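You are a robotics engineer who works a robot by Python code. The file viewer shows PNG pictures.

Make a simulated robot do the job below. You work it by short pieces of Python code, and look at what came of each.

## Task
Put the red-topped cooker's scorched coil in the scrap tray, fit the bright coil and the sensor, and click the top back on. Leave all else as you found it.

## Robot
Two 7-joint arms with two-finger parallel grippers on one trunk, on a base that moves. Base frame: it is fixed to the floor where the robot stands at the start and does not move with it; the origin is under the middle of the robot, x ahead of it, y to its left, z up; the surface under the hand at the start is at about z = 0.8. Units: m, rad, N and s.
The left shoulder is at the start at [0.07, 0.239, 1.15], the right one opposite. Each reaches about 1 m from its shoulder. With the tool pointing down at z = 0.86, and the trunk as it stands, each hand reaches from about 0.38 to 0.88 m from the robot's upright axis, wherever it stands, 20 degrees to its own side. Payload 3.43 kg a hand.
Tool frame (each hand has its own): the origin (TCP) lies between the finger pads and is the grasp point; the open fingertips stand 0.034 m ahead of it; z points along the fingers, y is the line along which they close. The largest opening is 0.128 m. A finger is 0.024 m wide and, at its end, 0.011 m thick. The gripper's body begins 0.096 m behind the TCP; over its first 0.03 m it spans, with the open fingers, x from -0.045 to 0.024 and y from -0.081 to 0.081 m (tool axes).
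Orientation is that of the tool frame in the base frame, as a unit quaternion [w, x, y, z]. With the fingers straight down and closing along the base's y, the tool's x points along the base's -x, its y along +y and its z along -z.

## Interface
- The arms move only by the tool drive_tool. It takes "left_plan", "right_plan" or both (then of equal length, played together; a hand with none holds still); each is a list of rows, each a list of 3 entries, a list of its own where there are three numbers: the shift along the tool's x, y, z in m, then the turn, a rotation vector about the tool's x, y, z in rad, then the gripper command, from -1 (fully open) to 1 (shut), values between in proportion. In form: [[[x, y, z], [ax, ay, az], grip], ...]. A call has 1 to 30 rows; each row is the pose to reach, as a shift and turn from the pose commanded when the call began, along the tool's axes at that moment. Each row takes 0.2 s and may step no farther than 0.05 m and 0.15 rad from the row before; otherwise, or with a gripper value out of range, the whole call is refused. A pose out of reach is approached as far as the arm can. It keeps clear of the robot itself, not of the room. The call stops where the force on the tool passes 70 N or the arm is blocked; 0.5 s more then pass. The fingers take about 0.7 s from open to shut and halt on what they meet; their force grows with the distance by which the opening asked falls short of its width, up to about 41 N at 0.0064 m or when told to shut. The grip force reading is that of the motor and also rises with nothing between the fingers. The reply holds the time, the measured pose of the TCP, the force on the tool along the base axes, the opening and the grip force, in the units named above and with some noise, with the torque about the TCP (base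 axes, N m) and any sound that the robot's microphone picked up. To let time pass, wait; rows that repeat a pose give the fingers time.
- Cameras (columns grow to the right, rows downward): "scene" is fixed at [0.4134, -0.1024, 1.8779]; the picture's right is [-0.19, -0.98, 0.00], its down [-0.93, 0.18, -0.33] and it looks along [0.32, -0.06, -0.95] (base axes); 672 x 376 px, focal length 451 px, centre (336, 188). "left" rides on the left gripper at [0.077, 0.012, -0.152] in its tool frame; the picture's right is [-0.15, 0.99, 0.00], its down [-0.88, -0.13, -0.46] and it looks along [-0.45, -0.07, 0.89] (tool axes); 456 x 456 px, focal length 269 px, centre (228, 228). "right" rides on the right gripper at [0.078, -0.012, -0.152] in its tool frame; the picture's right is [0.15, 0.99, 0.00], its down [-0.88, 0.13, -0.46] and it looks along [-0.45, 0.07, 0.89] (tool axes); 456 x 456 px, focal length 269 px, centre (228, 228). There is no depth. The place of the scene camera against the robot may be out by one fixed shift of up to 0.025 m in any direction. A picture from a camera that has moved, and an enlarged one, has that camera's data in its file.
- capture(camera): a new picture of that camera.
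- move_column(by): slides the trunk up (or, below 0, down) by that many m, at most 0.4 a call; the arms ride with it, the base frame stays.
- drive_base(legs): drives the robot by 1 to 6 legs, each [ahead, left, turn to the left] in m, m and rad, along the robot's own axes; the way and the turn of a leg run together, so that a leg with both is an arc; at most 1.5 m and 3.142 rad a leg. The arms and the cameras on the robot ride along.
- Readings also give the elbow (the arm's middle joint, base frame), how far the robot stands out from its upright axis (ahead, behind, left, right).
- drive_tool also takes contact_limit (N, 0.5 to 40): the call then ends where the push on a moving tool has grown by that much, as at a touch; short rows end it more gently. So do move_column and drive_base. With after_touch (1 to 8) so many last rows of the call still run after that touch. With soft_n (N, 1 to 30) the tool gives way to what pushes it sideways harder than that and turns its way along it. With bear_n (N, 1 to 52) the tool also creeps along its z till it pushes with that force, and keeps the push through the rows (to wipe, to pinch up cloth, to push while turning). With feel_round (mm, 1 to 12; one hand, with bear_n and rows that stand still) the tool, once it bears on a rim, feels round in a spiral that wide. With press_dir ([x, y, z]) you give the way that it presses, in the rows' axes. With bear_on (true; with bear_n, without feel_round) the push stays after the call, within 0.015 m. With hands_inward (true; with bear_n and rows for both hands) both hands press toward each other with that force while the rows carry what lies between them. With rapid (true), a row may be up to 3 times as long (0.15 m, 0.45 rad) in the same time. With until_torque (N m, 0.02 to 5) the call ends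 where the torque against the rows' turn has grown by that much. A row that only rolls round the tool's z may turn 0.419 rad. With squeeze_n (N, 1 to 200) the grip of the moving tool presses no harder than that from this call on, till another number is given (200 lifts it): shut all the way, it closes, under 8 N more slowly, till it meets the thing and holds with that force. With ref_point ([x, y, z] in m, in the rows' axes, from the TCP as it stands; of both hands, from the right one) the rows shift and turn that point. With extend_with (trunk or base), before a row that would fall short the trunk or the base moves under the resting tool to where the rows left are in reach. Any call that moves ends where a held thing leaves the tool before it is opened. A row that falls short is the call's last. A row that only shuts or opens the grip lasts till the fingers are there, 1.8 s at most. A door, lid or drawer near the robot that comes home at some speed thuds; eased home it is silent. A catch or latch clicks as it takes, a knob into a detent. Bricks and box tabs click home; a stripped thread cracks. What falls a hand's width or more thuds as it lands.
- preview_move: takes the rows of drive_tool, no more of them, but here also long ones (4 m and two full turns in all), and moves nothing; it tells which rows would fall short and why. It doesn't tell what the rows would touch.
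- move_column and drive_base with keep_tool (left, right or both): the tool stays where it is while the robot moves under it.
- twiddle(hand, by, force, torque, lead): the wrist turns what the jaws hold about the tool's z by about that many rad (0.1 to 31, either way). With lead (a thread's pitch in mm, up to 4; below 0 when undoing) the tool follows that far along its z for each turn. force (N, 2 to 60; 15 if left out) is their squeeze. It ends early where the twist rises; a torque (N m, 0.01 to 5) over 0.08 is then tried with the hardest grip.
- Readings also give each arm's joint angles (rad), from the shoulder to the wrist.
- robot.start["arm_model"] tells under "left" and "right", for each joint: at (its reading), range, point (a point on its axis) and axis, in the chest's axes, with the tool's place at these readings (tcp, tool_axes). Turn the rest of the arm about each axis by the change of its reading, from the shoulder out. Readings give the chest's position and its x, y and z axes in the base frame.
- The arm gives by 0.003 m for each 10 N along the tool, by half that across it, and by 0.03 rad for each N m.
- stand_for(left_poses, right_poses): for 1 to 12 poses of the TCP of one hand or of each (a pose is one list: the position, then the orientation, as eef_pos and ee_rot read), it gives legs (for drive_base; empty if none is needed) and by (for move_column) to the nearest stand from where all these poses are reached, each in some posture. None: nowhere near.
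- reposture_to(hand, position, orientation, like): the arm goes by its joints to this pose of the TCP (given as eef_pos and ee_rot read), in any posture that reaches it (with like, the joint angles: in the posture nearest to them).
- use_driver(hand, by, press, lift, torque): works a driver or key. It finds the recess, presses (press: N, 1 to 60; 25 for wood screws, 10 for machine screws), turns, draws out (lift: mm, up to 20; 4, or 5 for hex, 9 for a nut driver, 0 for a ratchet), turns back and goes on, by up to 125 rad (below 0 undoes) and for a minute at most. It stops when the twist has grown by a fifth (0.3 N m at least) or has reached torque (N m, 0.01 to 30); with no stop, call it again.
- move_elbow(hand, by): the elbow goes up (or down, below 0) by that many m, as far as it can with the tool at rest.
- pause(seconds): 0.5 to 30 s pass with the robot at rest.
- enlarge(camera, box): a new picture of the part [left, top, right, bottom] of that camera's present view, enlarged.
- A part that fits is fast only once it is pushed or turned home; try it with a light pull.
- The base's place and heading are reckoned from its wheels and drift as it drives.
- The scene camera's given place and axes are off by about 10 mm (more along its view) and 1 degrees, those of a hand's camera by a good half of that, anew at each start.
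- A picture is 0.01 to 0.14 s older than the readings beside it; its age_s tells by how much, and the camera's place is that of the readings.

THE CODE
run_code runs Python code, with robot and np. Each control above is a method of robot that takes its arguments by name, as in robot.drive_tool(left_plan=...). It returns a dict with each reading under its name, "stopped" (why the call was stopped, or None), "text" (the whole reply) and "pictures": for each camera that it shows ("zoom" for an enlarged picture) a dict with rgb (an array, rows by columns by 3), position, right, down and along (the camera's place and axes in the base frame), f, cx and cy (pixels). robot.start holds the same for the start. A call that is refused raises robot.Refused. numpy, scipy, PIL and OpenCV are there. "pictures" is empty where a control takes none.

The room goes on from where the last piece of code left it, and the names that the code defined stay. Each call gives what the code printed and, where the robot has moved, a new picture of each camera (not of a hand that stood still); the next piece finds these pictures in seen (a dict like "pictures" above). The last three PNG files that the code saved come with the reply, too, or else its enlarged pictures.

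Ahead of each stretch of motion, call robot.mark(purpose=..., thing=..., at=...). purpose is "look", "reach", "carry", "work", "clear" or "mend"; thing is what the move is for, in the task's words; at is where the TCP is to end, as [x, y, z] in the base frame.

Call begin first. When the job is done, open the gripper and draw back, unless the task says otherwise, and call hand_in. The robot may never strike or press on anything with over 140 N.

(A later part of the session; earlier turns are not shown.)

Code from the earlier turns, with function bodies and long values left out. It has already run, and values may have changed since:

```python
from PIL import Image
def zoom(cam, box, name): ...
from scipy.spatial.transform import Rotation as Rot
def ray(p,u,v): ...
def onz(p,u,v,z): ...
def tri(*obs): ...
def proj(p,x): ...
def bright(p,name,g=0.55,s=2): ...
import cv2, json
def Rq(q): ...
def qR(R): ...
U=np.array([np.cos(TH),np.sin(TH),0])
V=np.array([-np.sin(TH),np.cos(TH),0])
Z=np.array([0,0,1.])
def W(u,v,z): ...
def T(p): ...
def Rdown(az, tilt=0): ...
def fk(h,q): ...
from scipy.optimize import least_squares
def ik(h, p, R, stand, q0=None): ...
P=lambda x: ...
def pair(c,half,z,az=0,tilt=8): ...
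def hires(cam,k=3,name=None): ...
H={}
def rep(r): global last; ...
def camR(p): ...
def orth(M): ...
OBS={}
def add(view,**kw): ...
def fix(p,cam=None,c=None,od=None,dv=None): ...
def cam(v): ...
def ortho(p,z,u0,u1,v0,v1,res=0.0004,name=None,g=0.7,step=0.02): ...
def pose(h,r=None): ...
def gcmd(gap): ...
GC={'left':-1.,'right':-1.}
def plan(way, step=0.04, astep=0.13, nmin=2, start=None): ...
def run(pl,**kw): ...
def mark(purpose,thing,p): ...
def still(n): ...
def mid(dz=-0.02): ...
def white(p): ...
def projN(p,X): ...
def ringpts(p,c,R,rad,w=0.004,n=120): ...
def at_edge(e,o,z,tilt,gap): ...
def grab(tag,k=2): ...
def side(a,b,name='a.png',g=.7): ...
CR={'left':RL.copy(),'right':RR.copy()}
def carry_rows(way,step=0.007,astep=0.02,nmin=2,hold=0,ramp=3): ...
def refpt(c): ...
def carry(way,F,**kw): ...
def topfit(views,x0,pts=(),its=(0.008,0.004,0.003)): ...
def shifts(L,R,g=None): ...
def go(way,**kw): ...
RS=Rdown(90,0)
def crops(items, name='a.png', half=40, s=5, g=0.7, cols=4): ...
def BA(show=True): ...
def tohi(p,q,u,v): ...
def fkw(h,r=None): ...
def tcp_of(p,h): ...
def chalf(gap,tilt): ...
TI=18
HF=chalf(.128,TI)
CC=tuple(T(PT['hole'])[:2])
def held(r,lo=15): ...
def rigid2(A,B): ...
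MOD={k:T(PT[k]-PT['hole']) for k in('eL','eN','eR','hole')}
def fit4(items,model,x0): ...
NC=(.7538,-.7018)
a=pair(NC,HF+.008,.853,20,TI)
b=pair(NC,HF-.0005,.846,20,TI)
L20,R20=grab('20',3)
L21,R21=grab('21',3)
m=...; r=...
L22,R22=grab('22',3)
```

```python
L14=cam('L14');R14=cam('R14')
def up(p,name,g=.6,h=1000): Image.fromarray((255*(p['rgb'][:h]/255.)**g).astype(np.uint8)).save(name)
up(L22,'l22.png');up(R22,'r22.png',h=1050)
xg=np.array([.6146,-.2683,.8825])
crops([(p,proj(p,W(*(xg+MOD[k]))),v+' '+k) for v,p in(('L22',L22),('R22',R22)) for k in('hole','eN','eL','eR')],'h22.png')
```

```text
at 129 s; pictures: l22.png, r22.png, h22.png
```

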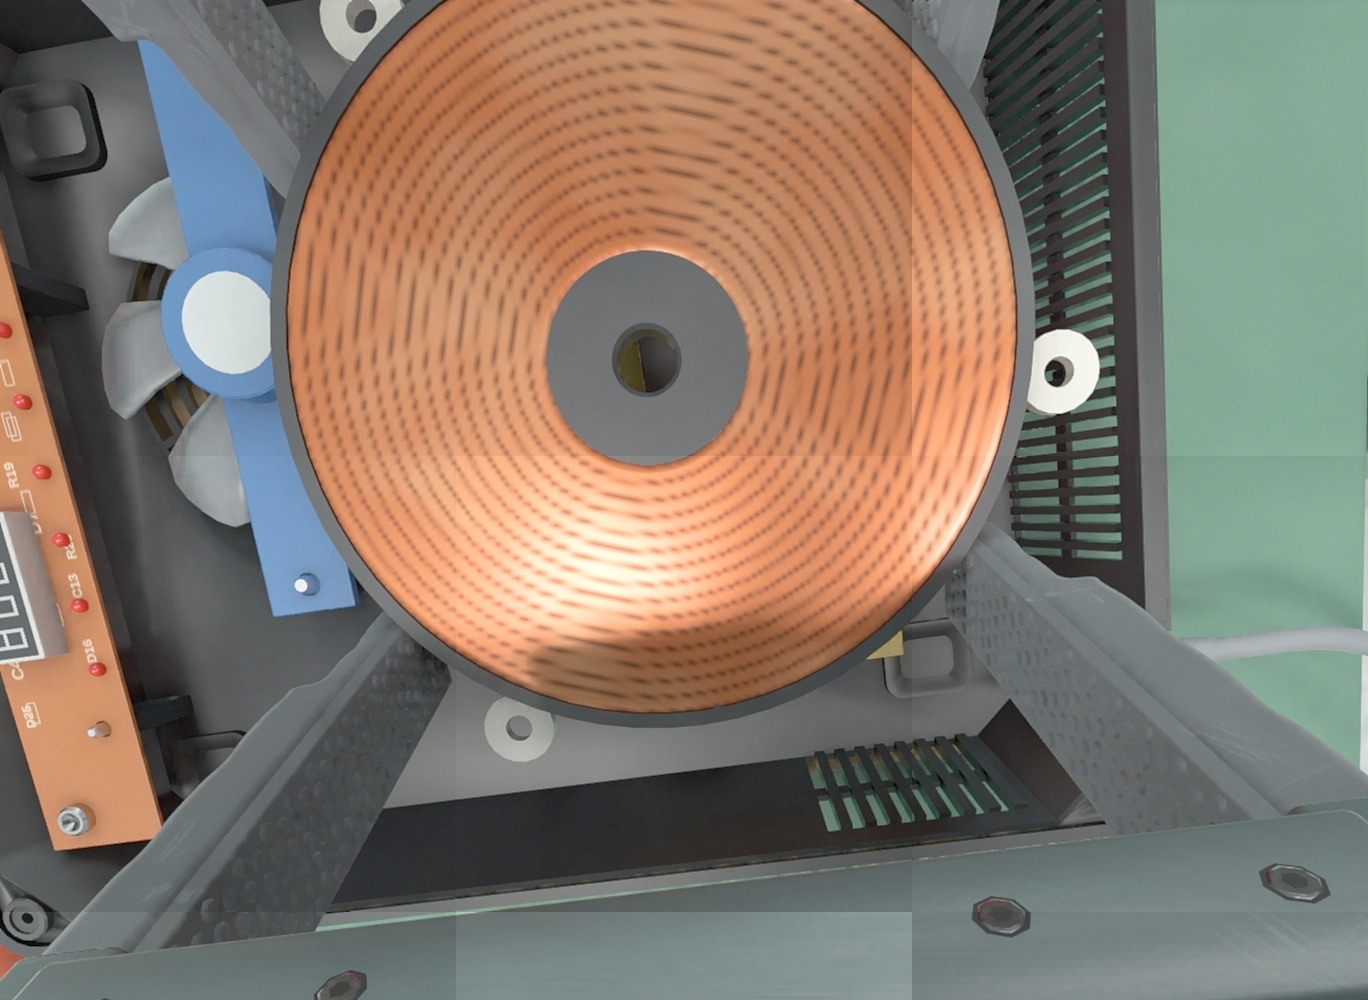

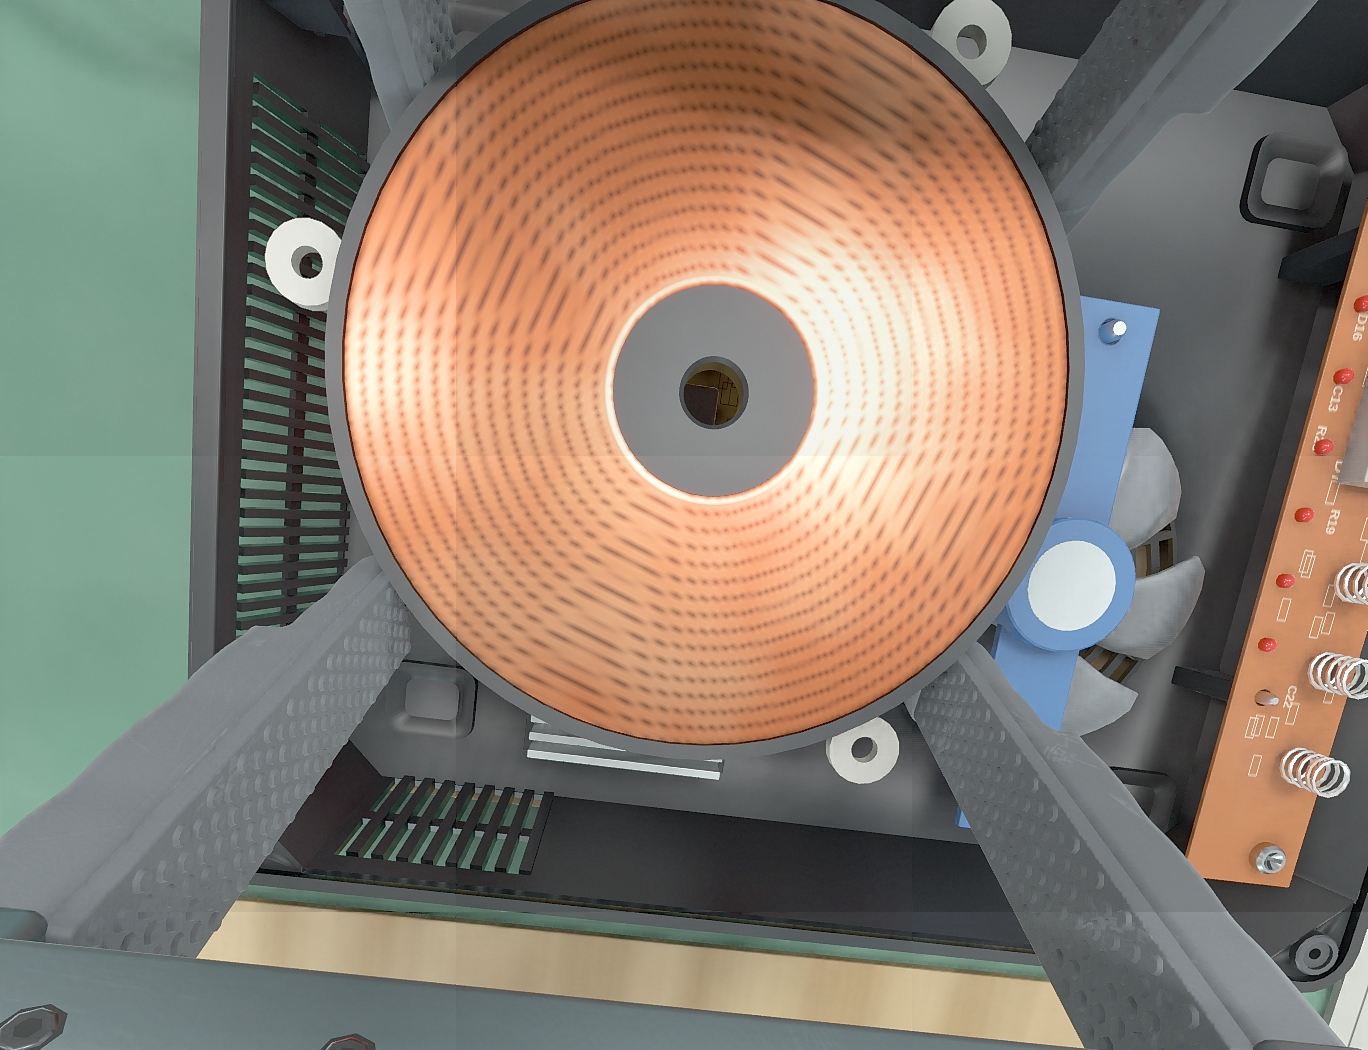

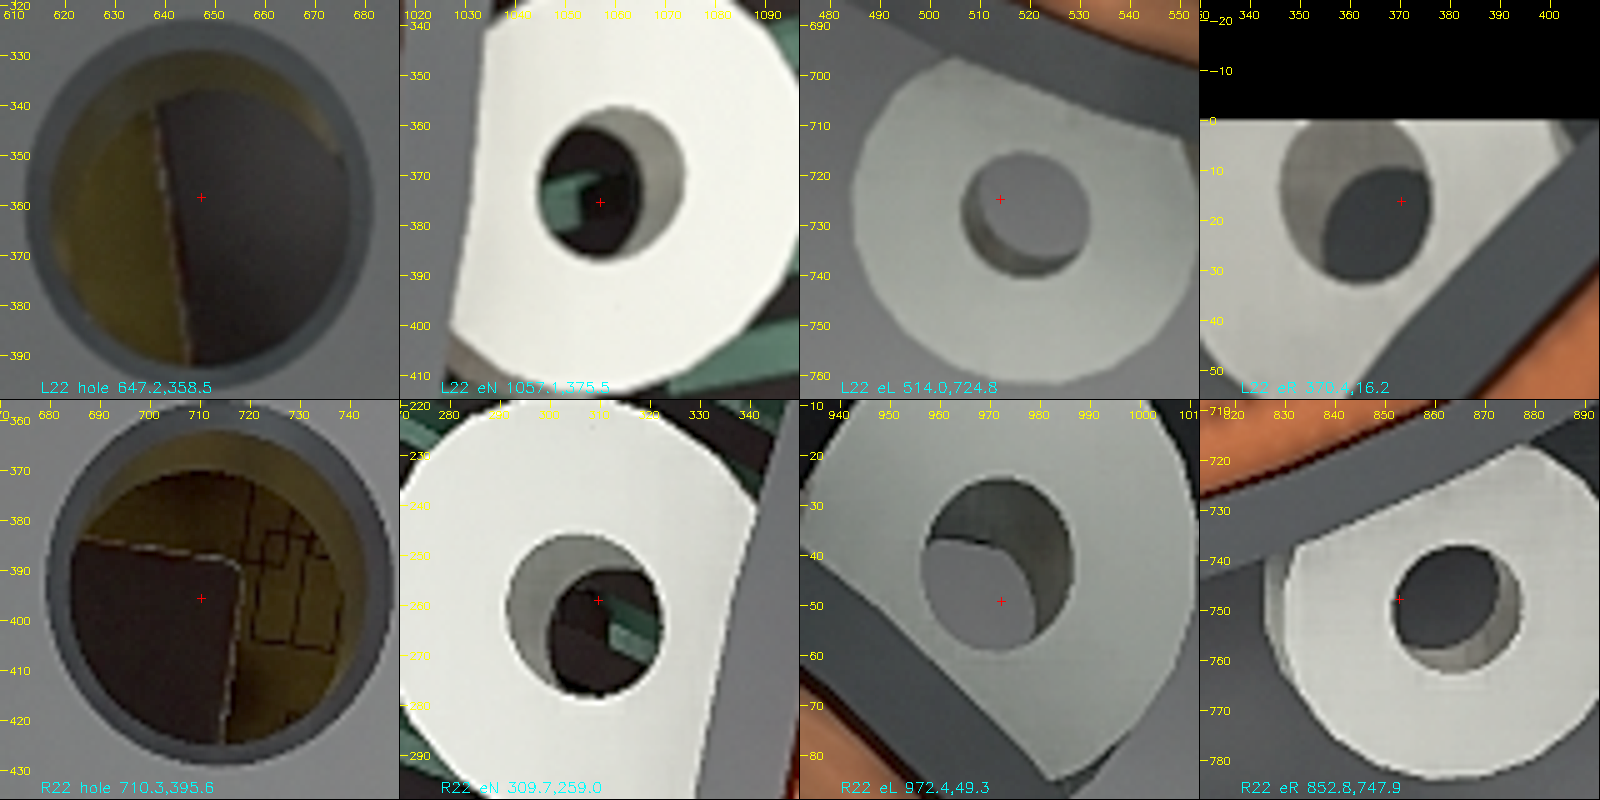

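```python
def patch(p,X,half,res=.00015):
    n=int(half/res);a=np.arange(-n,n+1)*res
    Y=X+a[:,None,None]*U+a[None,:,None]*V;uv=projN(p,Y.reshape(-1,3)).reshape(2*n+1,2*n+1,2)
    if uv.min()<0 or uv[...,0].max()>p['rgb'].shape[1] or uv[...,1].max()>p['rgb'].shape[0]: return None
    return np.sqrt(np.clip(cv2.remap(p['rgb'].astype(np.float32),(uv[...,0]-.5).astype(np.float32),(uv[...,1]-.5).astype(np.float32),cv2.INTER_CUBIC),0,255))
def match(p,X,q,half=.003,srch=.003,res=.00015,X2=None):
    X2=X if X2 is None else X2
    a=patch(p,X,half);b=patch(q,X2,half+srch)
    if a is None or b is None: return None,0
    m=cv2.matchTemplate(b,a,cv2.TM_CCOEFF_NORMED);i,j=np.unravel_index(m.argmax(),m.shape);c=(m.shape[0]-1)/2
    if min(i,j)==0 or max(i,j)==m.shape[0]-1: return None,0
    di=.5*(m[i-1,j]-m[i+1,j])/(m[i-1,j]-2*m[i,j]+m[i+1,j]);dj=.5*(m[i,j-1]-m[i,j+1])/(m[i,j-1]-2*m[i,j]+m[i,j+1])
    return proj(q,X2+(i+di-c)*res*U+(j+dj-c)*res*V),m.max()
seeds=dict(mbrL=('L22',301,585,.849,.002),mbc1=('L22',274,616,.843,.003),mbc2=('L22',356,606,.843,.003),myc=('L22',902,655,.825,.003),mscL=('L22',71,821,.848,.004),mpc=('L22',55,850,.843,.003),
 mled1=('L22',97,669,.845,.003),mled3=('L22',42,471,.845,.003),mvL=('L22',826,831,.83,.003),mvL2=('L22',1007,808,.83,.003),mpinL=('L22',93,733,.85,.002),
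 mmot=('R22',1072,585.5,.852,.0135),mhs1=('R22',720,779,.84,.002),mhs2=('R22',528,758,.84,.002),mled6=('R22',1267,645,.845,.003),mled5=('R22',1285,581,.845,.003),mscR=('R22',1271,860,.848,.004),mpc2=('R22',1290,887,.843,.003),moFR=('R22',1315.5,954.5,.856,.005),mbc3=('R22',958,825,.843,.002),mpinR=('R22',1272,701,.85,.002))
LV=['L11','R11','R5','R6','L14','R14','L16','R16','L17','R17','L22','R22']
LO={k:v for k,v in OBS.items() if k[0] in LV and k[1] in('pL','pN','pR','eL','eN','eR','hole','brL','brR','ych','sen')}
for k,(v,u_,v_,z,hf) in seeds.items():
    if k.startswith('mv'): continue
    X=onz(cam(v),u_,v_,z);LO[(v,k)]=(u_,v_);got=[]
    for w in LV:
        if w==v: continue
        uv,sc_=match(cam(v),X,cam(w),hf)
        if sc_>.88: LO[(w,k)]=tuple(uv);got.append(w)
    print(k,got)
for v,ob in(('L22',dict(hole=(647,360),eN=(1059.2,371.8),eL=(519.3,728),eR=(361.3,15.5))),('R22',dict(hole=(714,392.4),eN=(307,262.2),eL=(971.5,42),eR=(864.3,749.7)))):
    for k,uv in ob.items(): LO[(v,'n'+k)]=uv
from scipy.sparse import lil_matrix
LP={};LD={}
def LBA(loose=()):
    names=sorted({k for v,k in LO if sum(b==k for a,b in LO)>1});views=sorted({v for v,k in LO});ob=[(v,k,np.array(uv)) for (v,k),uv in LO.items() if k in names]
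    X0=[LP[n] if n in LP else tri(*[(cam(v),*uv) for v,k,uv in ob if k==n])[0] for n in names];nv=6*len(views)
    def f(x,rp=False):
        D=dict(zip(views,x[:nv].reshape(-1,6)));X=dict(zip(names,x[nv:].reshape(-1,3)));cs={v:fix(H[v],dv=D[v]) for v in views};res=[]
        for v,k,uv in ob:
            e=proj(cs[v],X[k])-uv;res.append(e/.4)
            if rp and np.hypot(*e)>1.5: print(' res',v,k,e.round(1))
        for v in views: res.append(D[v]/np.r_[[.004 if v in loose else .0008]*3,[.0025]*3])
        for g in(['pL','pN','pR'],['eL','eN','eR'],['mled1','mled3','mled5','mled6'],['mhs1','mhs2']):
            z=np.array([X[k][2] for k in g if k in X]);res.append((z-z.mean())/.0002)
        return np.concatenate(res)
    s=least_squares(f,np.r_[np.zeros(nv),np.ravel(X0)],x_scale=.01,loss='cauchy',f_scale=2,max_nfev=60);f(s.x,True)
    LD.update(zip(views,s.x[:nv].reshape(-1,6)));LP.update(zip(names,s.x[nv:].reshape(-1,3)));print(s.cost,len(s.fun))
LBA(('L22','R22'))
for k in 'LNR': print(k,'pin',T(LP['p'+k]),'oldear',T(LP['e'+k]),'new',T(LP['ne'+k]),'d',T(LP['p'+k]-LP['ne'+k])*1000)
print(T(LP['hole']),T(LP['nhole']),LD['L22']*1000,LD['R22']*1000)
th,fn,res=rigid2([T(LP['ne'+k]) for k in 'LNR'],[T(LP['p'+k]) for k in 'LNR']);print(th,(fn(T(LP['nhole']))-T(LP['nhole'])[:2])*1000,res)
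```

```text
mbrL ['L11', 'R11', 'L14', 'R14', 'L16', 'R16', 'L17', 'R17', 'R22']
mbc1 ['L11', 'R11', 'L14', 'R14', 'L16', 'R16', 'L17', 'R17', 'R22']
mbc2 ['R11', 'L14', 'R14', 'L16', 'R16', 'L17', 'R17']
myc ['L11', 'R11', 'L14', 'L16', 'L17']
mscL ['L14', 'L17']
mpc ['L14']
mled1 ['L14', 'L16', 'L17']
mled3 ['R6', 'L14', 'L17']
mpinL ['L14', 'L16', 'L17']
mmot ['R11', 'L14', 'R14', 'L16', 'R16', 'L17', 'R17', 'L22']
mhs1 ['R11', 'R5', 'R6', 'R14', 'R16', 'R17']
mhs2 ['R5', 'R6', 'R14', 'R16', 'R17']
mled6 ['R14', 'R17']
mled5 ['R14', 'R17']
mscR ['R14', 'R17']
mpc2 ['R14', 'R17']
moFR ['R14']
mbc3 ['R5', 'R6']
mpinR ['R14', 'R17']
 res R11 brR [-1.5  0.1]
26.12053340218208 348
L pin [ 0.6603 -0.1934  0.8551] oldear [ 0.6598 -0.1935  0.8505] new [ 0.6588 -0.1911  0.8784] d [  1.5554  -2.3251 -23.2497]
N pin [ 0.5289 -0.2548  0.8552] oldear [ 0.5285 -0.2549  0.8505] new [ 0.528  -0.2543  0.879 ] d [  0.9796  -0.5276 -23.8685]
R pin [ 0.6632 -0.3451  0.8551] oldear [ 0.6625 -0.3451  0.8505] new [ 0.6637 -0.3428  0.8813] d [ -0.535   -2.3024 -26.1698]
[ 0.6156 -0.2701  0.8556] [ 0.6156 -0.2682  0.8854] [-0.9661 -0.5138 -0.6412 -0.4891 -0.582  -0.7412] [ 0.5049  0.3093  0.7968  1.402  -0.2657  0.7962]
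-0.7850574644953422 [ 0.5914 -1.7012] [[ 0.089   0.0253]
 [-0.1888  0.0258]
 [ 0.0997 -0.0511]]
at 129 s; pictures: none, as the robot has not moved
```

```python
def fine(d,rot,F,n=8,hold=1,lead=.6,**ex):
    # shift d (table axes) and small turn rot (deg about u,v,z); the sideways part and turn come first
    t=np.r_[np.arange(1,n+1)/n,[1]*hold];sm=lambda x:x*x*(3-2*x);a=sm(np.clip(t/lead,0,1));b=.5*sm(t)+.5*t;w=W(*np.radians(rot))
    rows={h+'_plan':[[(CR[h].T@W(d[0]*i,d[1]*i,d[2]*j)).tolist(),(CR[h].T@w*i).tolist(),GC[h]] for i,j in zip(a,b)] for h in CR}
    r=run(rows,bear_n=F,hands_inward=True,ref_point=refpt(mid()),**ex)
    for h in CR: CR[h]=Rot.from_rotvec(w).as_matrix()@CR[h]
    print('mid',T(mid(0)),'sumF',T(np.array(r['left_wrist_force'])+r['right_wrist_force']).round(1),T(np.array(r['left_mean force'])+r['right_mean force']).round(2) if 'left_mean force' in r else '');return r
def lcam(v): return fix(H[v],dv=LD[v])
def locate(v,ref,extra={}):
    ob={}
    for k,(sv,u_,v_,z,hf) in seeds.items():
        if (ref,k) in LO and k in LP:
            X=onz(lcam(ref),*LO[(ref,k)],LP[k][2]);uv,s=match(lcam(ref),X,fix(H[v],dv=LD[ref]),hf,.004)
            if s>.88: ob[k]=uv
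    ob.update(extra)
    s=least_squares(lambda d:np.r_[np.concatenate([(proj(fix(H[v],dv=d),LP[k])-uv)/.4 for k,uv in ob.items()]),(d-LD[ref])/np.r_[[.002]*3,[.003]*3]],LD[ref],x_scale=.01,loss='soft_l1',f_scale=2)
    LD[v]=s.x;print(v,len(ob),'rms',s.fun.std().round(2));return lcam(v)
def coilnow(tag):
    a=locate('L'+tag,'L22');b=locate('R'+tag,'R22');E={}
    for k in 'LNR':
        ob=[]
        for p,ref in((a,'L22'),(b,'R22')):
            x,y=LO[(ref,'ne'+k)];ob.append((p,x,y))
        E[k],e=tri(*ob);print(k,'pin-ear',T(LP['p'+k]-E[k])*1000,e)
    th,fn,res=rigid2([T(E[k]) for k in 'LNR'],[T(LP['p'+k]) for k in 'LNR']);print('yaw',th,'shift',(fn(CC)-CC)*1000)
    crops([(p,LO[(ref,'n'+k)],ref[0]+' '+k) for p,ref in((a,'L22'),(b,'R22')) for k in('hole','eN','eL','eR')],'h%s.png'%tag)
r=fine((.0006,-.0017,-.0165),(1.1,0,-.785),28)
grab('23',3);coilnow('23')
```

```text
t 130.7 stopped None
left uvz [ 0.6163 -0.2046  0.8766] z [-0.003 -0.267 -0.964] y [-1.     0.006  0.002] F [ 1.6 28.  -1.4] M [0.59 0.1  0.15] gap 0.1282 0.8 q [1.382, 0.808, -1.497, 2.386, -1.707, 1.351, -0.014]
right uvz [ 0.6157 -0.334   0.8818] z [ 0.005  0.3   -0.954] y [ 1.    -0.015  0.001] F [ -2.3 -28.1  -0.4] M [-0.64 -0.05  0.03] gap 0.128 10.1 q [1.176, 0.447, -1.269, 2.299, -1.834, 1.595, 0.204]
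left joints allow a turn about the tool's z of: [2.967, -2.967] | right joints allow a turn about the tool's z of: [2.967, -3.316] | robot x, y, heading: [0.2634, -0.2862, 0.213] | chest position: [0.2644, -0.2848, 1.151]
mid [ 0.616  -0.2693  0.8792] sumF [-0.7 -0.2 -1.8] 
L23 8 rms 0.35
R23 7 rms 0.39
L pin-ear [ 0.4385 -0.1024 -9.4355] [0.0001, 0.0001]
N pin-ear [ 0.2685 -0.5636 -8.2213] [0.0001, 0.0001]
R pin-ear [ 0.322  -0.5477 -8.9653] [0.0, 0.0]
yaw 0.031200429208467443 shift [ 0.3463 -0.4055]
at 131 s; pictures: scene, right, left, h23.png
```

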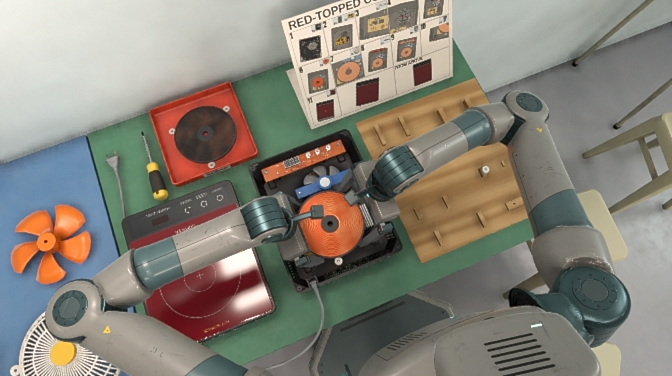

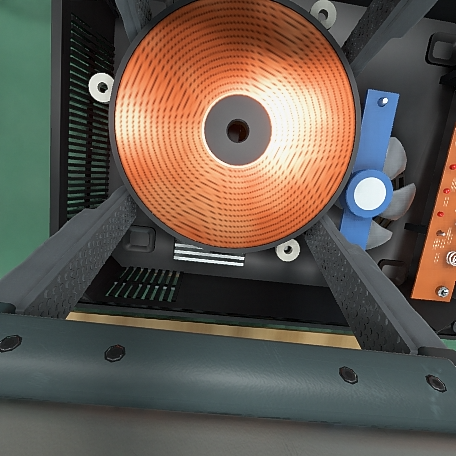

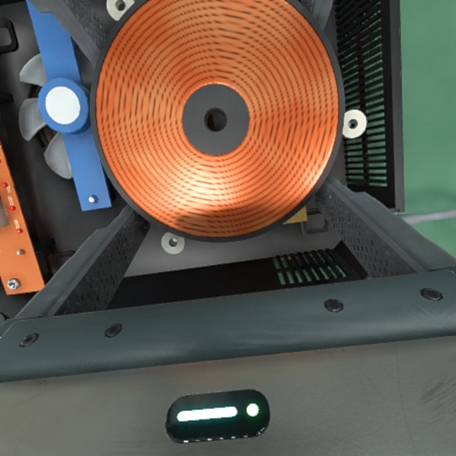

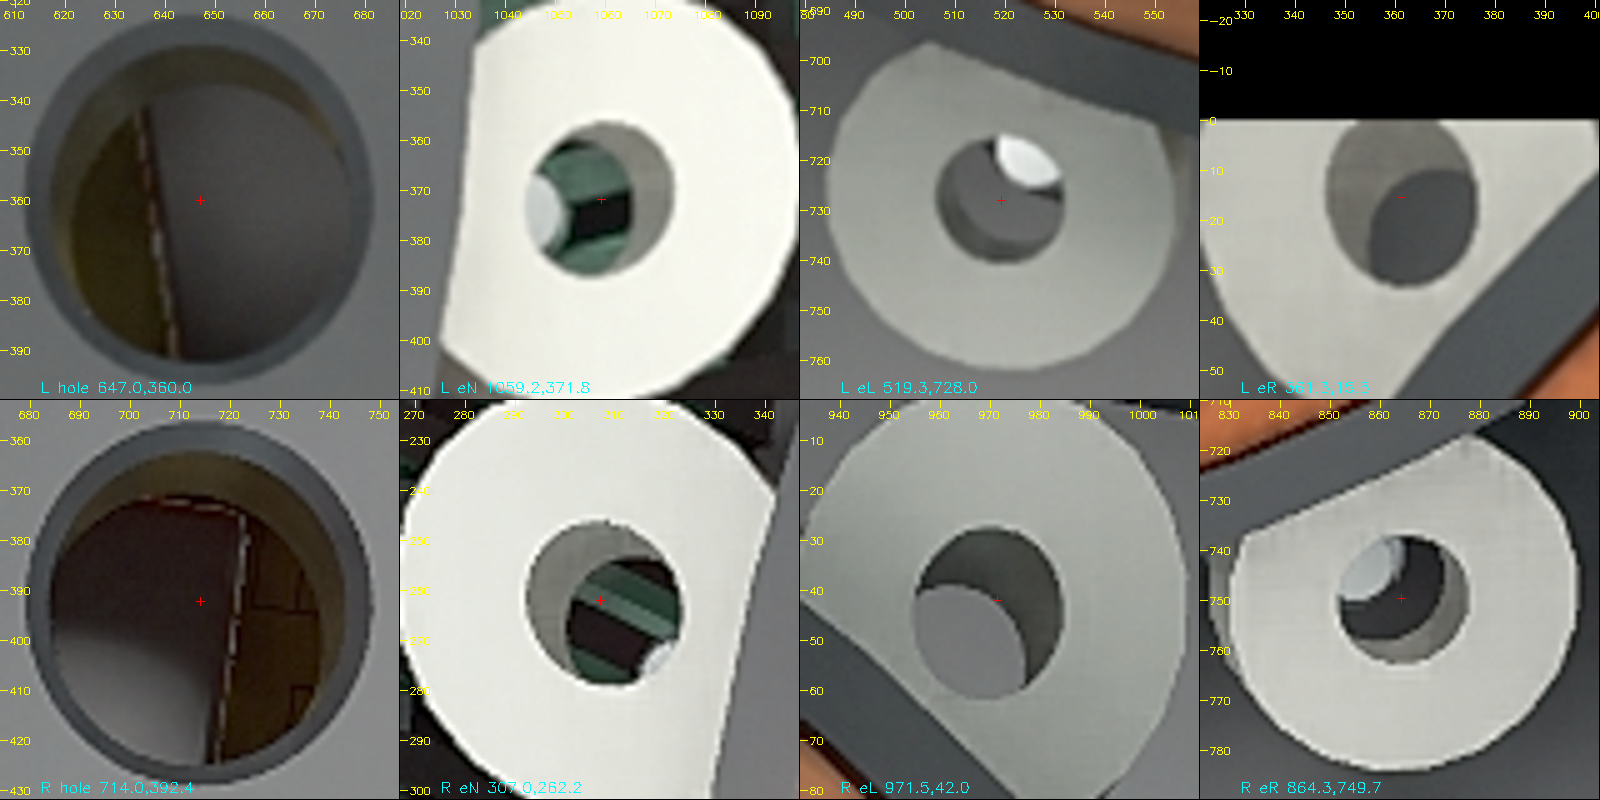

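```python
r=fine((.0002,-.0003,-.0155),(0,0,0),24,n=10,hold=1,lead=.3,contact_limit=6)
grab('24',3);coilnow('24')
```

```text
t 133.4 stopped stopped in row 11 (left hand): the force on the tool changed by as much as was asked; the commanded pose now lies on the row's line, as far along as the tool got
left uvz [ 0.6161 -0.2054  0.8646] z [-0.003 -0.265 -0.964] y [-1.     0.01   0.001] F [-1.2  2.6 -1.5] M [ 0.06 -0.   -0.03] gap 0.1282 0.5 q [1.358, 0.805, -1.51, 2.375, -1.737, 1.344, -0.024]
right uvz [ 0.6142 -0.3366  0.8676] z [ 0.008  0.297 -0.955] y [ 1.    -0.02   0.003] F [-0.  -2.5 -0.1] M [-0.06 -0.06 -0.03] gap 0.128 9.1 q [1.154, 0.454, -1.285, 2.293, -1.864, 1.585, 0.192]
left joints allow a turn about the tool's z of: [2.967, -2.967] | right joints allow a turn about the tool's z of: [2.967, -3.316] | robot x, y, heading: [0.2634, -0.2862, 0.213] | chest position: [0.2642, -0.2848, 1.1508] | stopped in row 11 (left hand): the force on the tool changed by as much as was asked; the commanded pose now lies on the row's line, as far along as the tool got
mid [ 0.6152 -0.271   0.8661] sumF [-1.2  0.  -1.6] 
L24 5 rms 0.4
R24 5 rms 0.33
L pin-ear [-1.2999 -0.9611  8.0969] [0.0, 0.0]
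N pin-ear [ 0.991  -0.4373  8.0218] [0.0001, 0.0001]
R pin-ear [-0.6239  1.1548  7.0775] [0.0001, 0.0001]
yaw 0.1996788736101997 shift [-0.2906 -0.0894]
at 133 s; pictures: scene, right, left, h24.png
```

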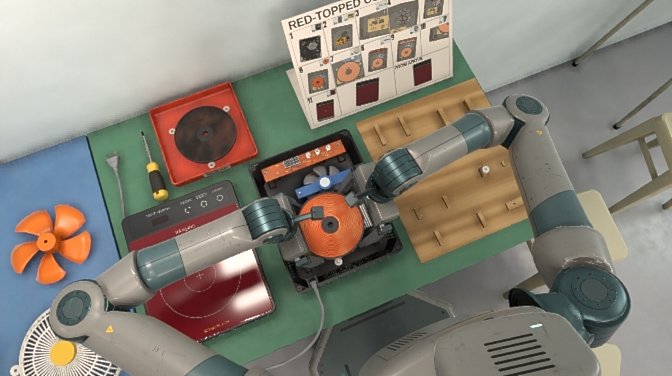

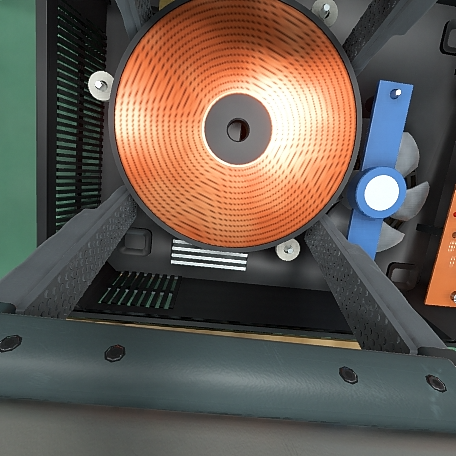

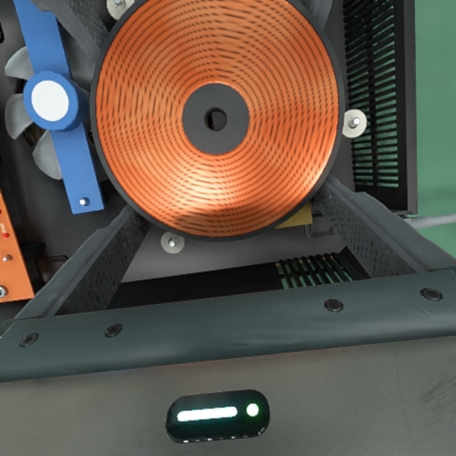

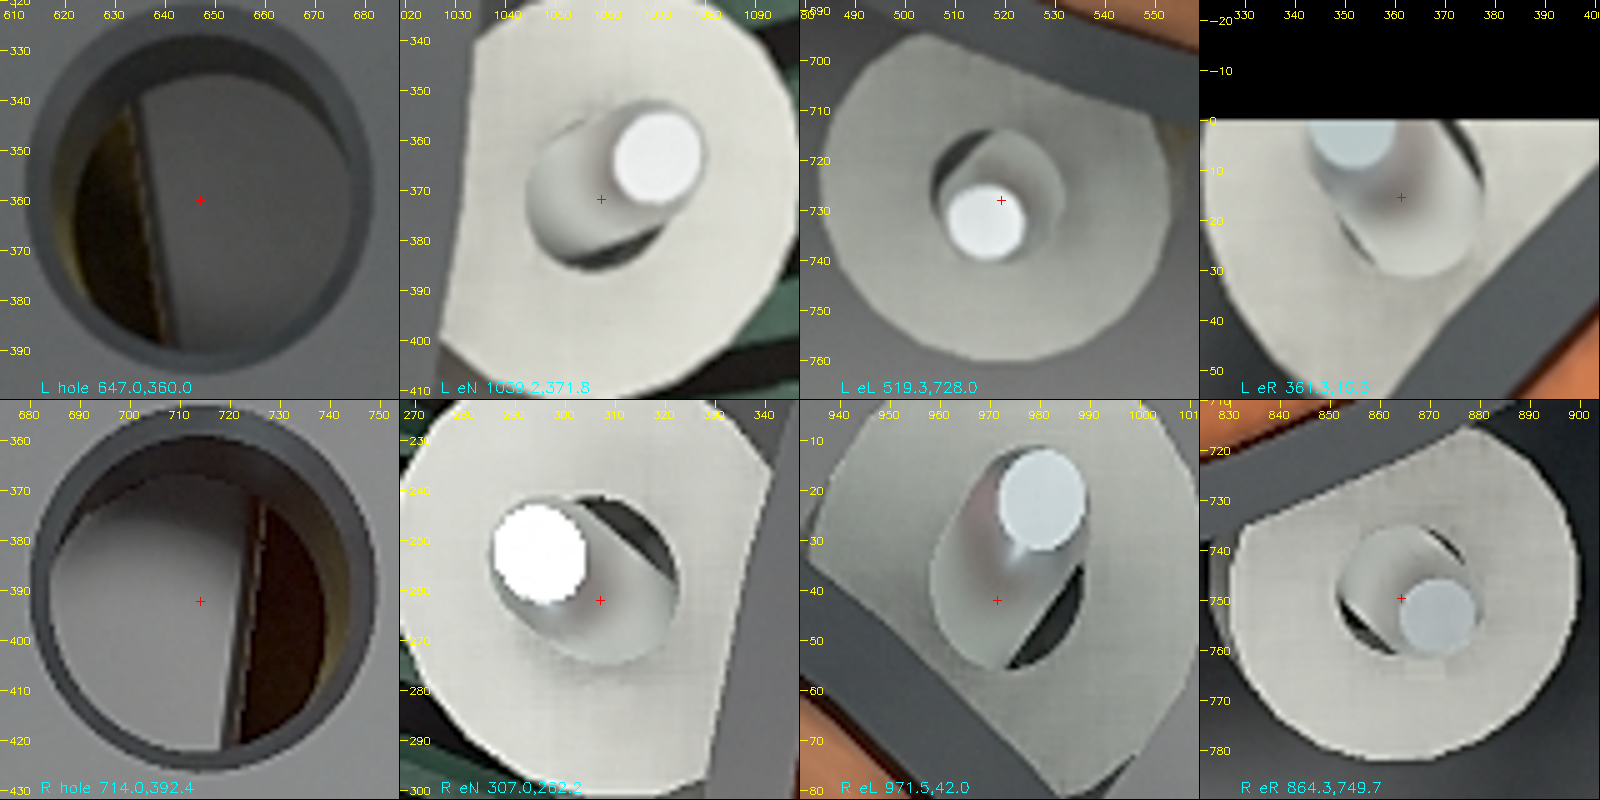

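```python
for h in CR: CR[h]=pose(h)[1]
mark('clear','bright coil',pose('right')[0]+W(0,-.02,.033))
seq=[(.002,-.0007),(.005,-.001),(.009,0),(.013,.005),(.017,.018),(.020,.033)]
r=run(shifts([V*a+Z*b for a,b in seq],[-V*a+Z*b for a,b in seq]))
grab('25',3);a=locate('L25','L14');b=locate('R25','R14')
crops([(p,proj(p,LP[k]),v+' '+k) for v,p in(('L25',a),('L14',lcam('L14')),('R25',b),('R14',lcam('R14'))) for k in('hole','eN','eL','eR')],'h25.png',s=4)
```

```text
t 135.9 stopped None
left uvz [ 0.616  -0.1847  0.8981] z [-0.001 -0.27  -0.963] y [-1.     0.01  -0.002] F [-0.3  1.1  0. ] M [ 0.03 -0.03 -0.02] gap 0.1277 0.0 q [1.408, 0.864, -1.459, 2.395, -1.637, 1.367, -0.066]
right uvz [ 0.6147 -0.3591  0.898 ] z [ 0.008  0.304 -0.953] y [ 1.    -0.02   0.002] F [-0.3 -0.1 -0.3] M [-0.   -0.06  0.  ] gap 0.1256 0.0 q [1.196, 0.504, -1.23, 2.332, -1.777, 1.599, 0.188]
left joints allow a turn about the tool's z of: [2.793, -2.967] | right joints allow a turn about the tool's z of: [2.793, -3.142] | robot x, y, heading: [0.2634, -0.2862, 0.213] | chest position: [0.2642, -0.285, 1.151]
L25 10 rms 0.24
R25 11 rms 0.36
at 136 s; pictures: scene, right, left, h25.png
```

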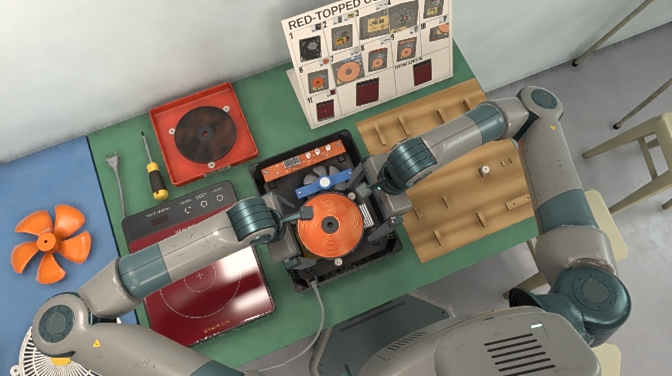

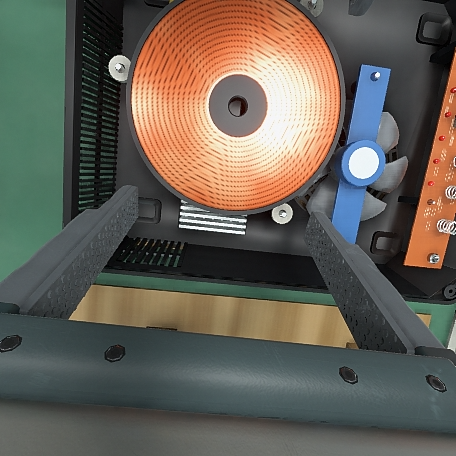

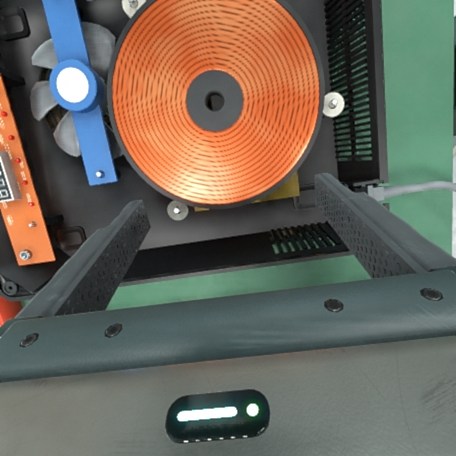

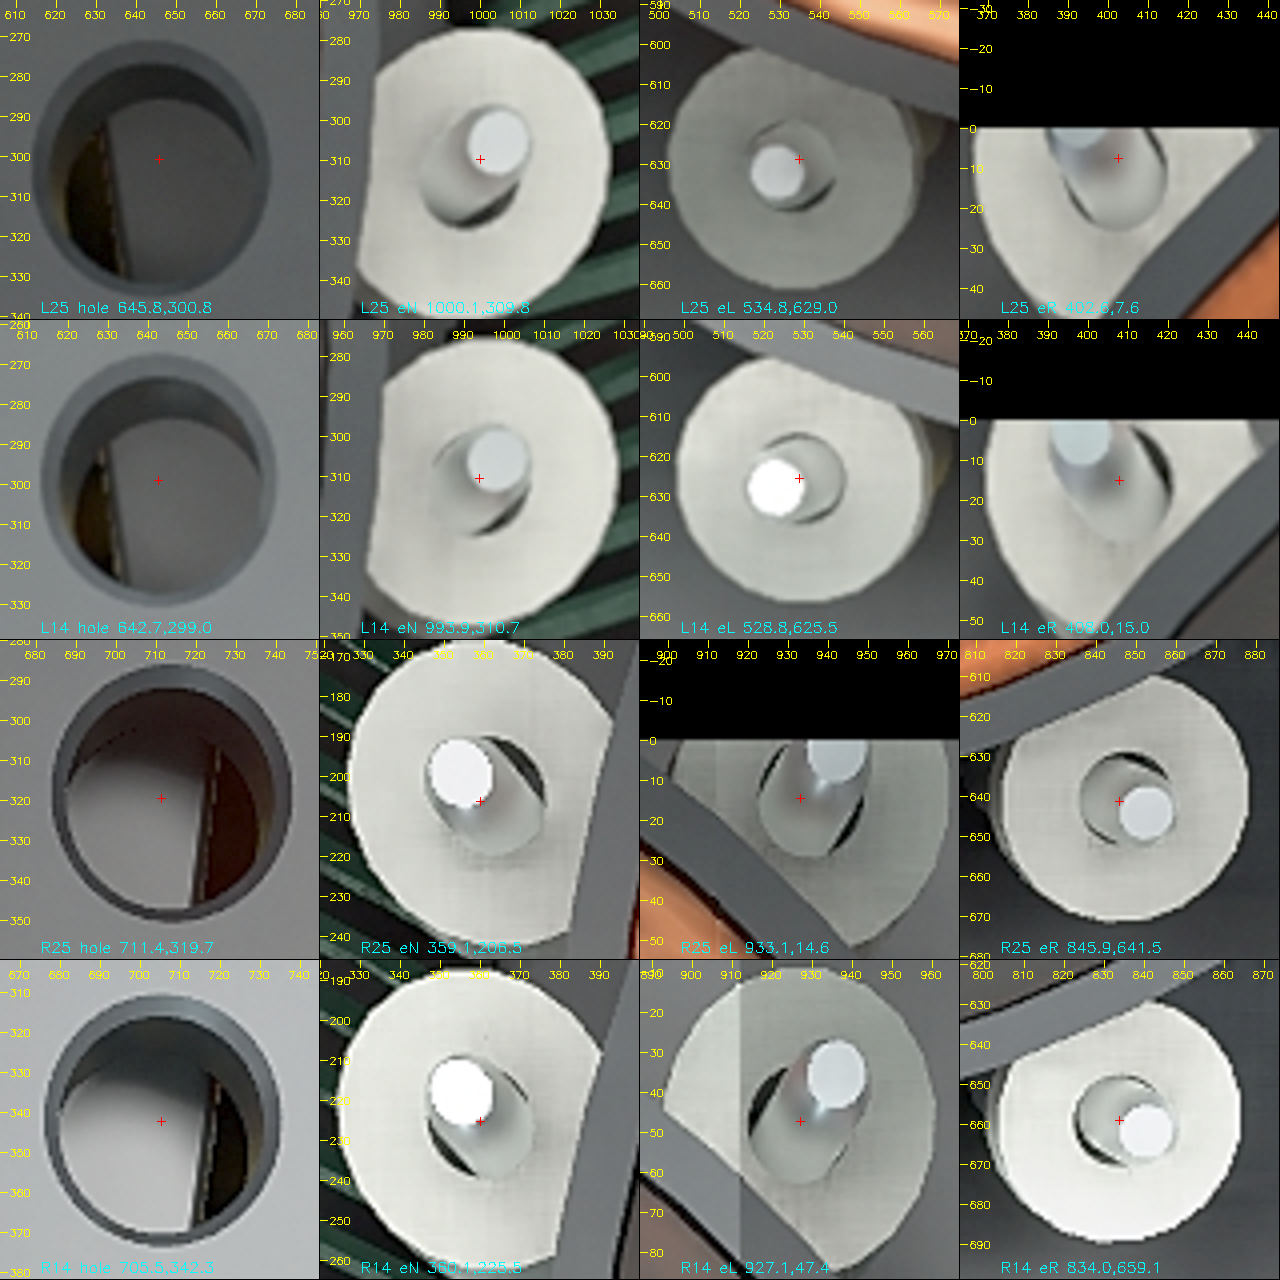

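```python
HOLE,e_=tri((a,644,302.3),(b,714,318.5));print(T(HOLE),e_)
SH=W(.6045,-.6925,0);pl_=pose('left')[0];pr_=pose('right')[0]
mark('reach','sensor',SH+Z*.852)
RLw=Rdown(-90,-32)
r=go({'left':[(pl_+W(0,.02,.015),None,-1),(W(.616,-.125,.925),Rdown(-90,-25),-1),(W(.616,-.102,.925),RLw,-1),(W(.616,-.10,.925),RLw,-1)],
      'right':[(pr_+W(0,-.05,.018),None,gcmd(.115)),(W(.61,-.54,.912),Rdown(90,-8),gcmd(.07)),(SH+W(0,.025,.885),RS,gcmd(.034)),(SH+Z*.868,RS,gcmd(.032))]},step=.035,check=True)
zz=zoom('right',[186,160,262,236],'s1.png');bright(zz,'s1.png',.7);zz['cam']='right'
```

```text
[ 0.6161 -0.2698  0.8558] [0.0001, 0.0001]
14 every row is in reach
t 139.2 stopped None
left uvz [ 0.6159 -0.1021  0.9211] z [-0.004 -0.532 -0.846] y [-1.     0.003  0.002] F [-0.1 -0.5 -0.2] M [-0.03 -0.03 -0.01] gap 0.1277 0.1 q [1.293, 1.251, -1.342, 2.334, -1.367, 1.119, -0.569]
right uvz [ 0.6059 -0.6931  0.8681] z [-0.002  0.009 -1.   ] y [ 1.     0.002 -0.002] F [ 0.4 -0.3 -0.1] M [-0.02  0.01  0.02] gap 0.0324 0.1 q [1.086, 1.271, -1.169, 2.363, -1.712, 1.618, -0.506]
left joints allow a turn about the tool's z of: [2.443, -3.491] | right joints allow a turn about the tool's z of: [3.491, -2.443] | robot x, y, heading: [0.2634, -0.2862, 0.213] | chest position: [0.2627, -0.2867, 1.1524]
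s1.png (456, 456, 3) 1612.3 252.0 408.0
at 139 s; pictures: scene, right, left, s1.png
```

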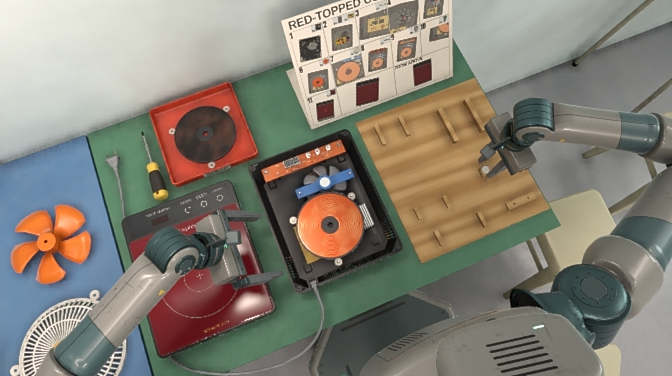

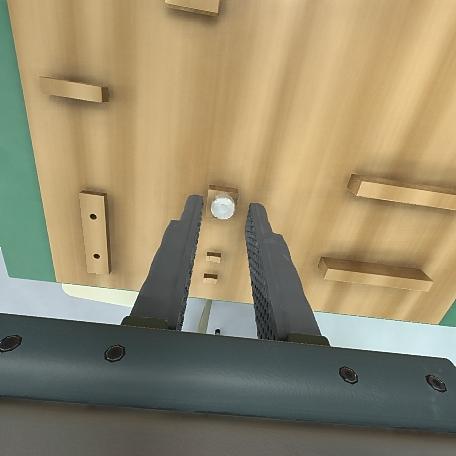

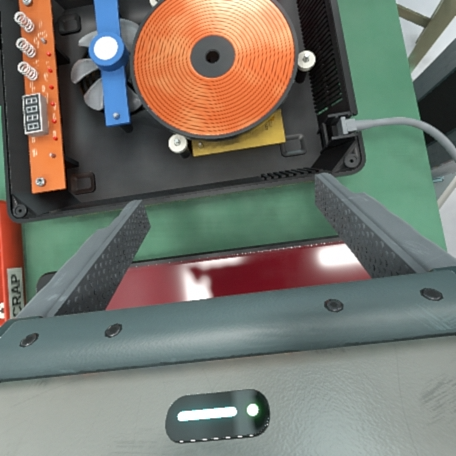

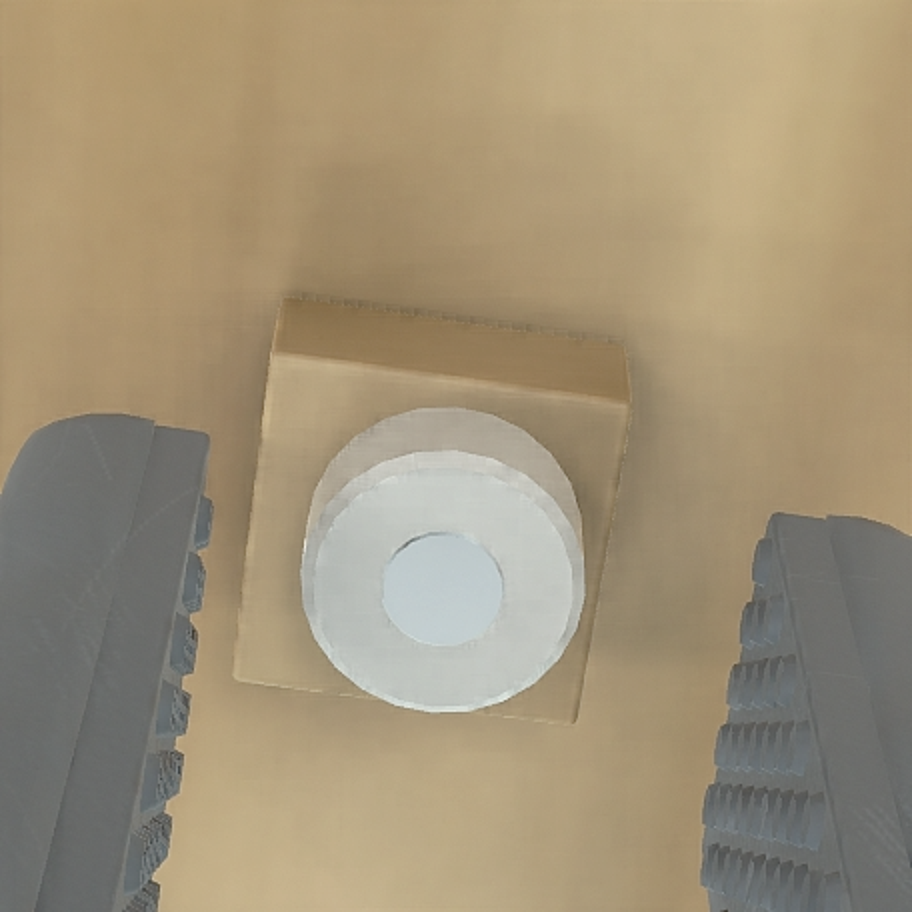

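```python
q=fix(zz);tp=tcp_of(zz,'right')
zb=min(np.arange(.81,.822,.0002),key=lambda z:abs(np.linalg.norm(onz(q,273/2,353/2,z)-onz(q,631/2,404/2,z))-.0239))
s_=onz(q,443.5/2,589/2,zb+.0095);d=s_-tp;print(zb,T(s_),T(d));d[2]=0
dz=tp[2]-(zb+.0345)
r=run(shifts(None,[d*.5-Z*dz*.2,d-Z*dz*.5,d-Z*dz*.75,d-Z*dz*.9,d-Z*dz]),contact_limit=3)
zz=zoom('right',[186,160,262,236],'s2.png');bright(zz,'s2.png',.7);zz['cam']='right'
```

```text
0.8137999999999996 [ 0.6046 -0.693   0.8233] [-0.0014 -0.0006 -0.0442]
t 140.6 stopped None
left uvz [ 0.616  -0.1022  0.9211] z [-0.004 -0.532 -0.846] y [-1.     0.003  0.002] F [0.6 0.1 0.3] M [0.02 0.01 0.03] gap 0.1277 0.0 q [1.293, 1.25, -1.342, 2.334, -1.367, 1.119, -0.569]
right uvz [ 0.6034 -0.692   0.846 ] z [-0.002  0.006 -1.   ] y [ 1.    -0.001 -0.002] F [0.3 0.6 0.5] M [ 0.03 -0.02  0.06] gap 0.0324 0.0 q [1.044, 1.269, -1.19, 2.363, -1.765, 1.585, -0.503]
right joints allow a turn about the tool's z of: [3.491, -2.443] | robot x, y, heading: [0.2634, -0.2862, 0.213] | chest position: [0.2628, -0.2866, 1.1524]
s2.png (456, 456, 3) 1612.3 252.0 408.0
at 141 s; pictures: scene, right, s2.png
```

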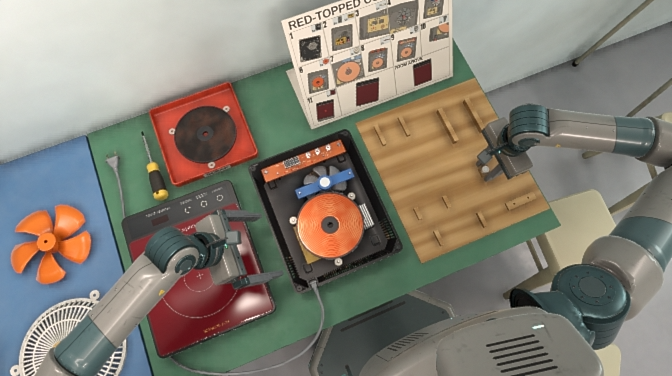

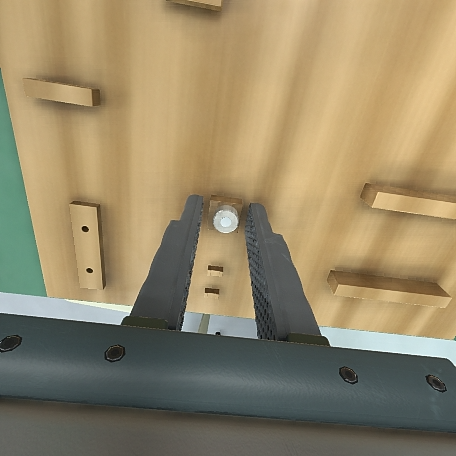

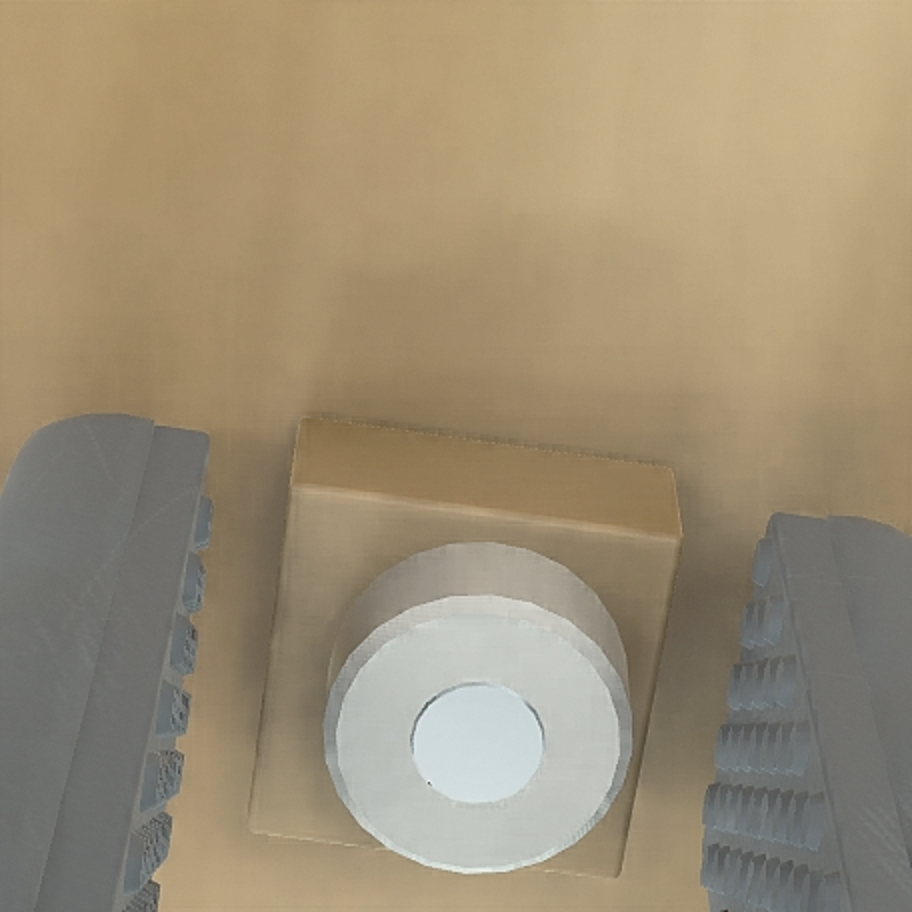

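```python
q=fix(zz);tp=tcp_of(zz,'right')
zb=min(np.arange(.805,.825,.0002),key=lambda z:abs(np.linalg.norm(onz(q,289/2,486/2,z)-onz(q,682/2,538/2,z))-.0239))
s_=onz(q,478/2,743/2,zb+.0095);print(T(tp),zb,tp[2]-zb,T(s_-tp))
def headrel(q,tp,a,b,c):
    z=min(np.arange(tp[2]-.06,tp[2],.0002),key=lambda z:abs(np.linalg.norm(onz(q,a[0]/2,a[1]/2,z)-onz(q,b[0]/2,b[1]/2,z))-.018));return T(onz(q,c[0]/2,c[1]/2,z+.001)-tp)
print('now',headrel(q,tp,(323,738),(632,738),(478,743)),'first grip',headrel(q,tp,(321,693),(622,693),(475,698)))
```

```text
[ 0.6046 -0.6923  0.8488] 0.8165999999999988 0.03219131721521051 [ 0.001  -0.0009 -0.0227]
now [ 0.0007  0.0008 -0.0192] first grip [ 0.0005  0.0009 -0.025 ]
at 141 s; pictures: none, as the robot has not moved
```

```python
up4=(CR['right'].T@Z*.0042).tolist()
r=run({'right_plan':[[up4,[0,0,0],GC['right']],[up4,[0,0,0],gcmd(.028)],[up4,[0,0,0],1]]},squeeze_n=20)
zz=zoom('right',[186,160,262,236],'s3.png');bright(zz,'s3.png',.7);zz['cam']='right';zgrip=zz
```

```text
t 142.0 stopped None
left uvz [ 0.616  -0.1021  0.9211] z [-0.004 -0.532 -0.846] y [-1.     0.003  0.002] F [-0.3  0.4 -0.5] M [0.   0.   0.01] gap 0.1277 0.1 q [1.293, 1.25, -1.342, 2.334, -1.367, 1.119, -0.569]
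right uvz [ 0.6032 -0.6914  0.8517] z [-0.002  0.006 -1.   ] y [ 1.     0.001 -0.002] F [1.2 1.2 0.2] M [0.   0.02 0.  ] gap 0.017 17.4 q [1.051, 1.269, -1.183, 2.363, -1.752, 1.592, -0.503]
left_mean force: [-0.05, 0.11, -0.12] | right_mean force: [0.02, -0.06, -0.01] | right joints allow a turn about the tool's z of: [3.491, -2.443] | robot x, y, heading: [0.2634, -0.2862, 0.213] | chest position: [0.2628, -0.2866, 1.1524]
s3.png (456, 456, 3) 1612.3 252.0 408.0
at 142 s; pictures: scene, right, s3.png
```

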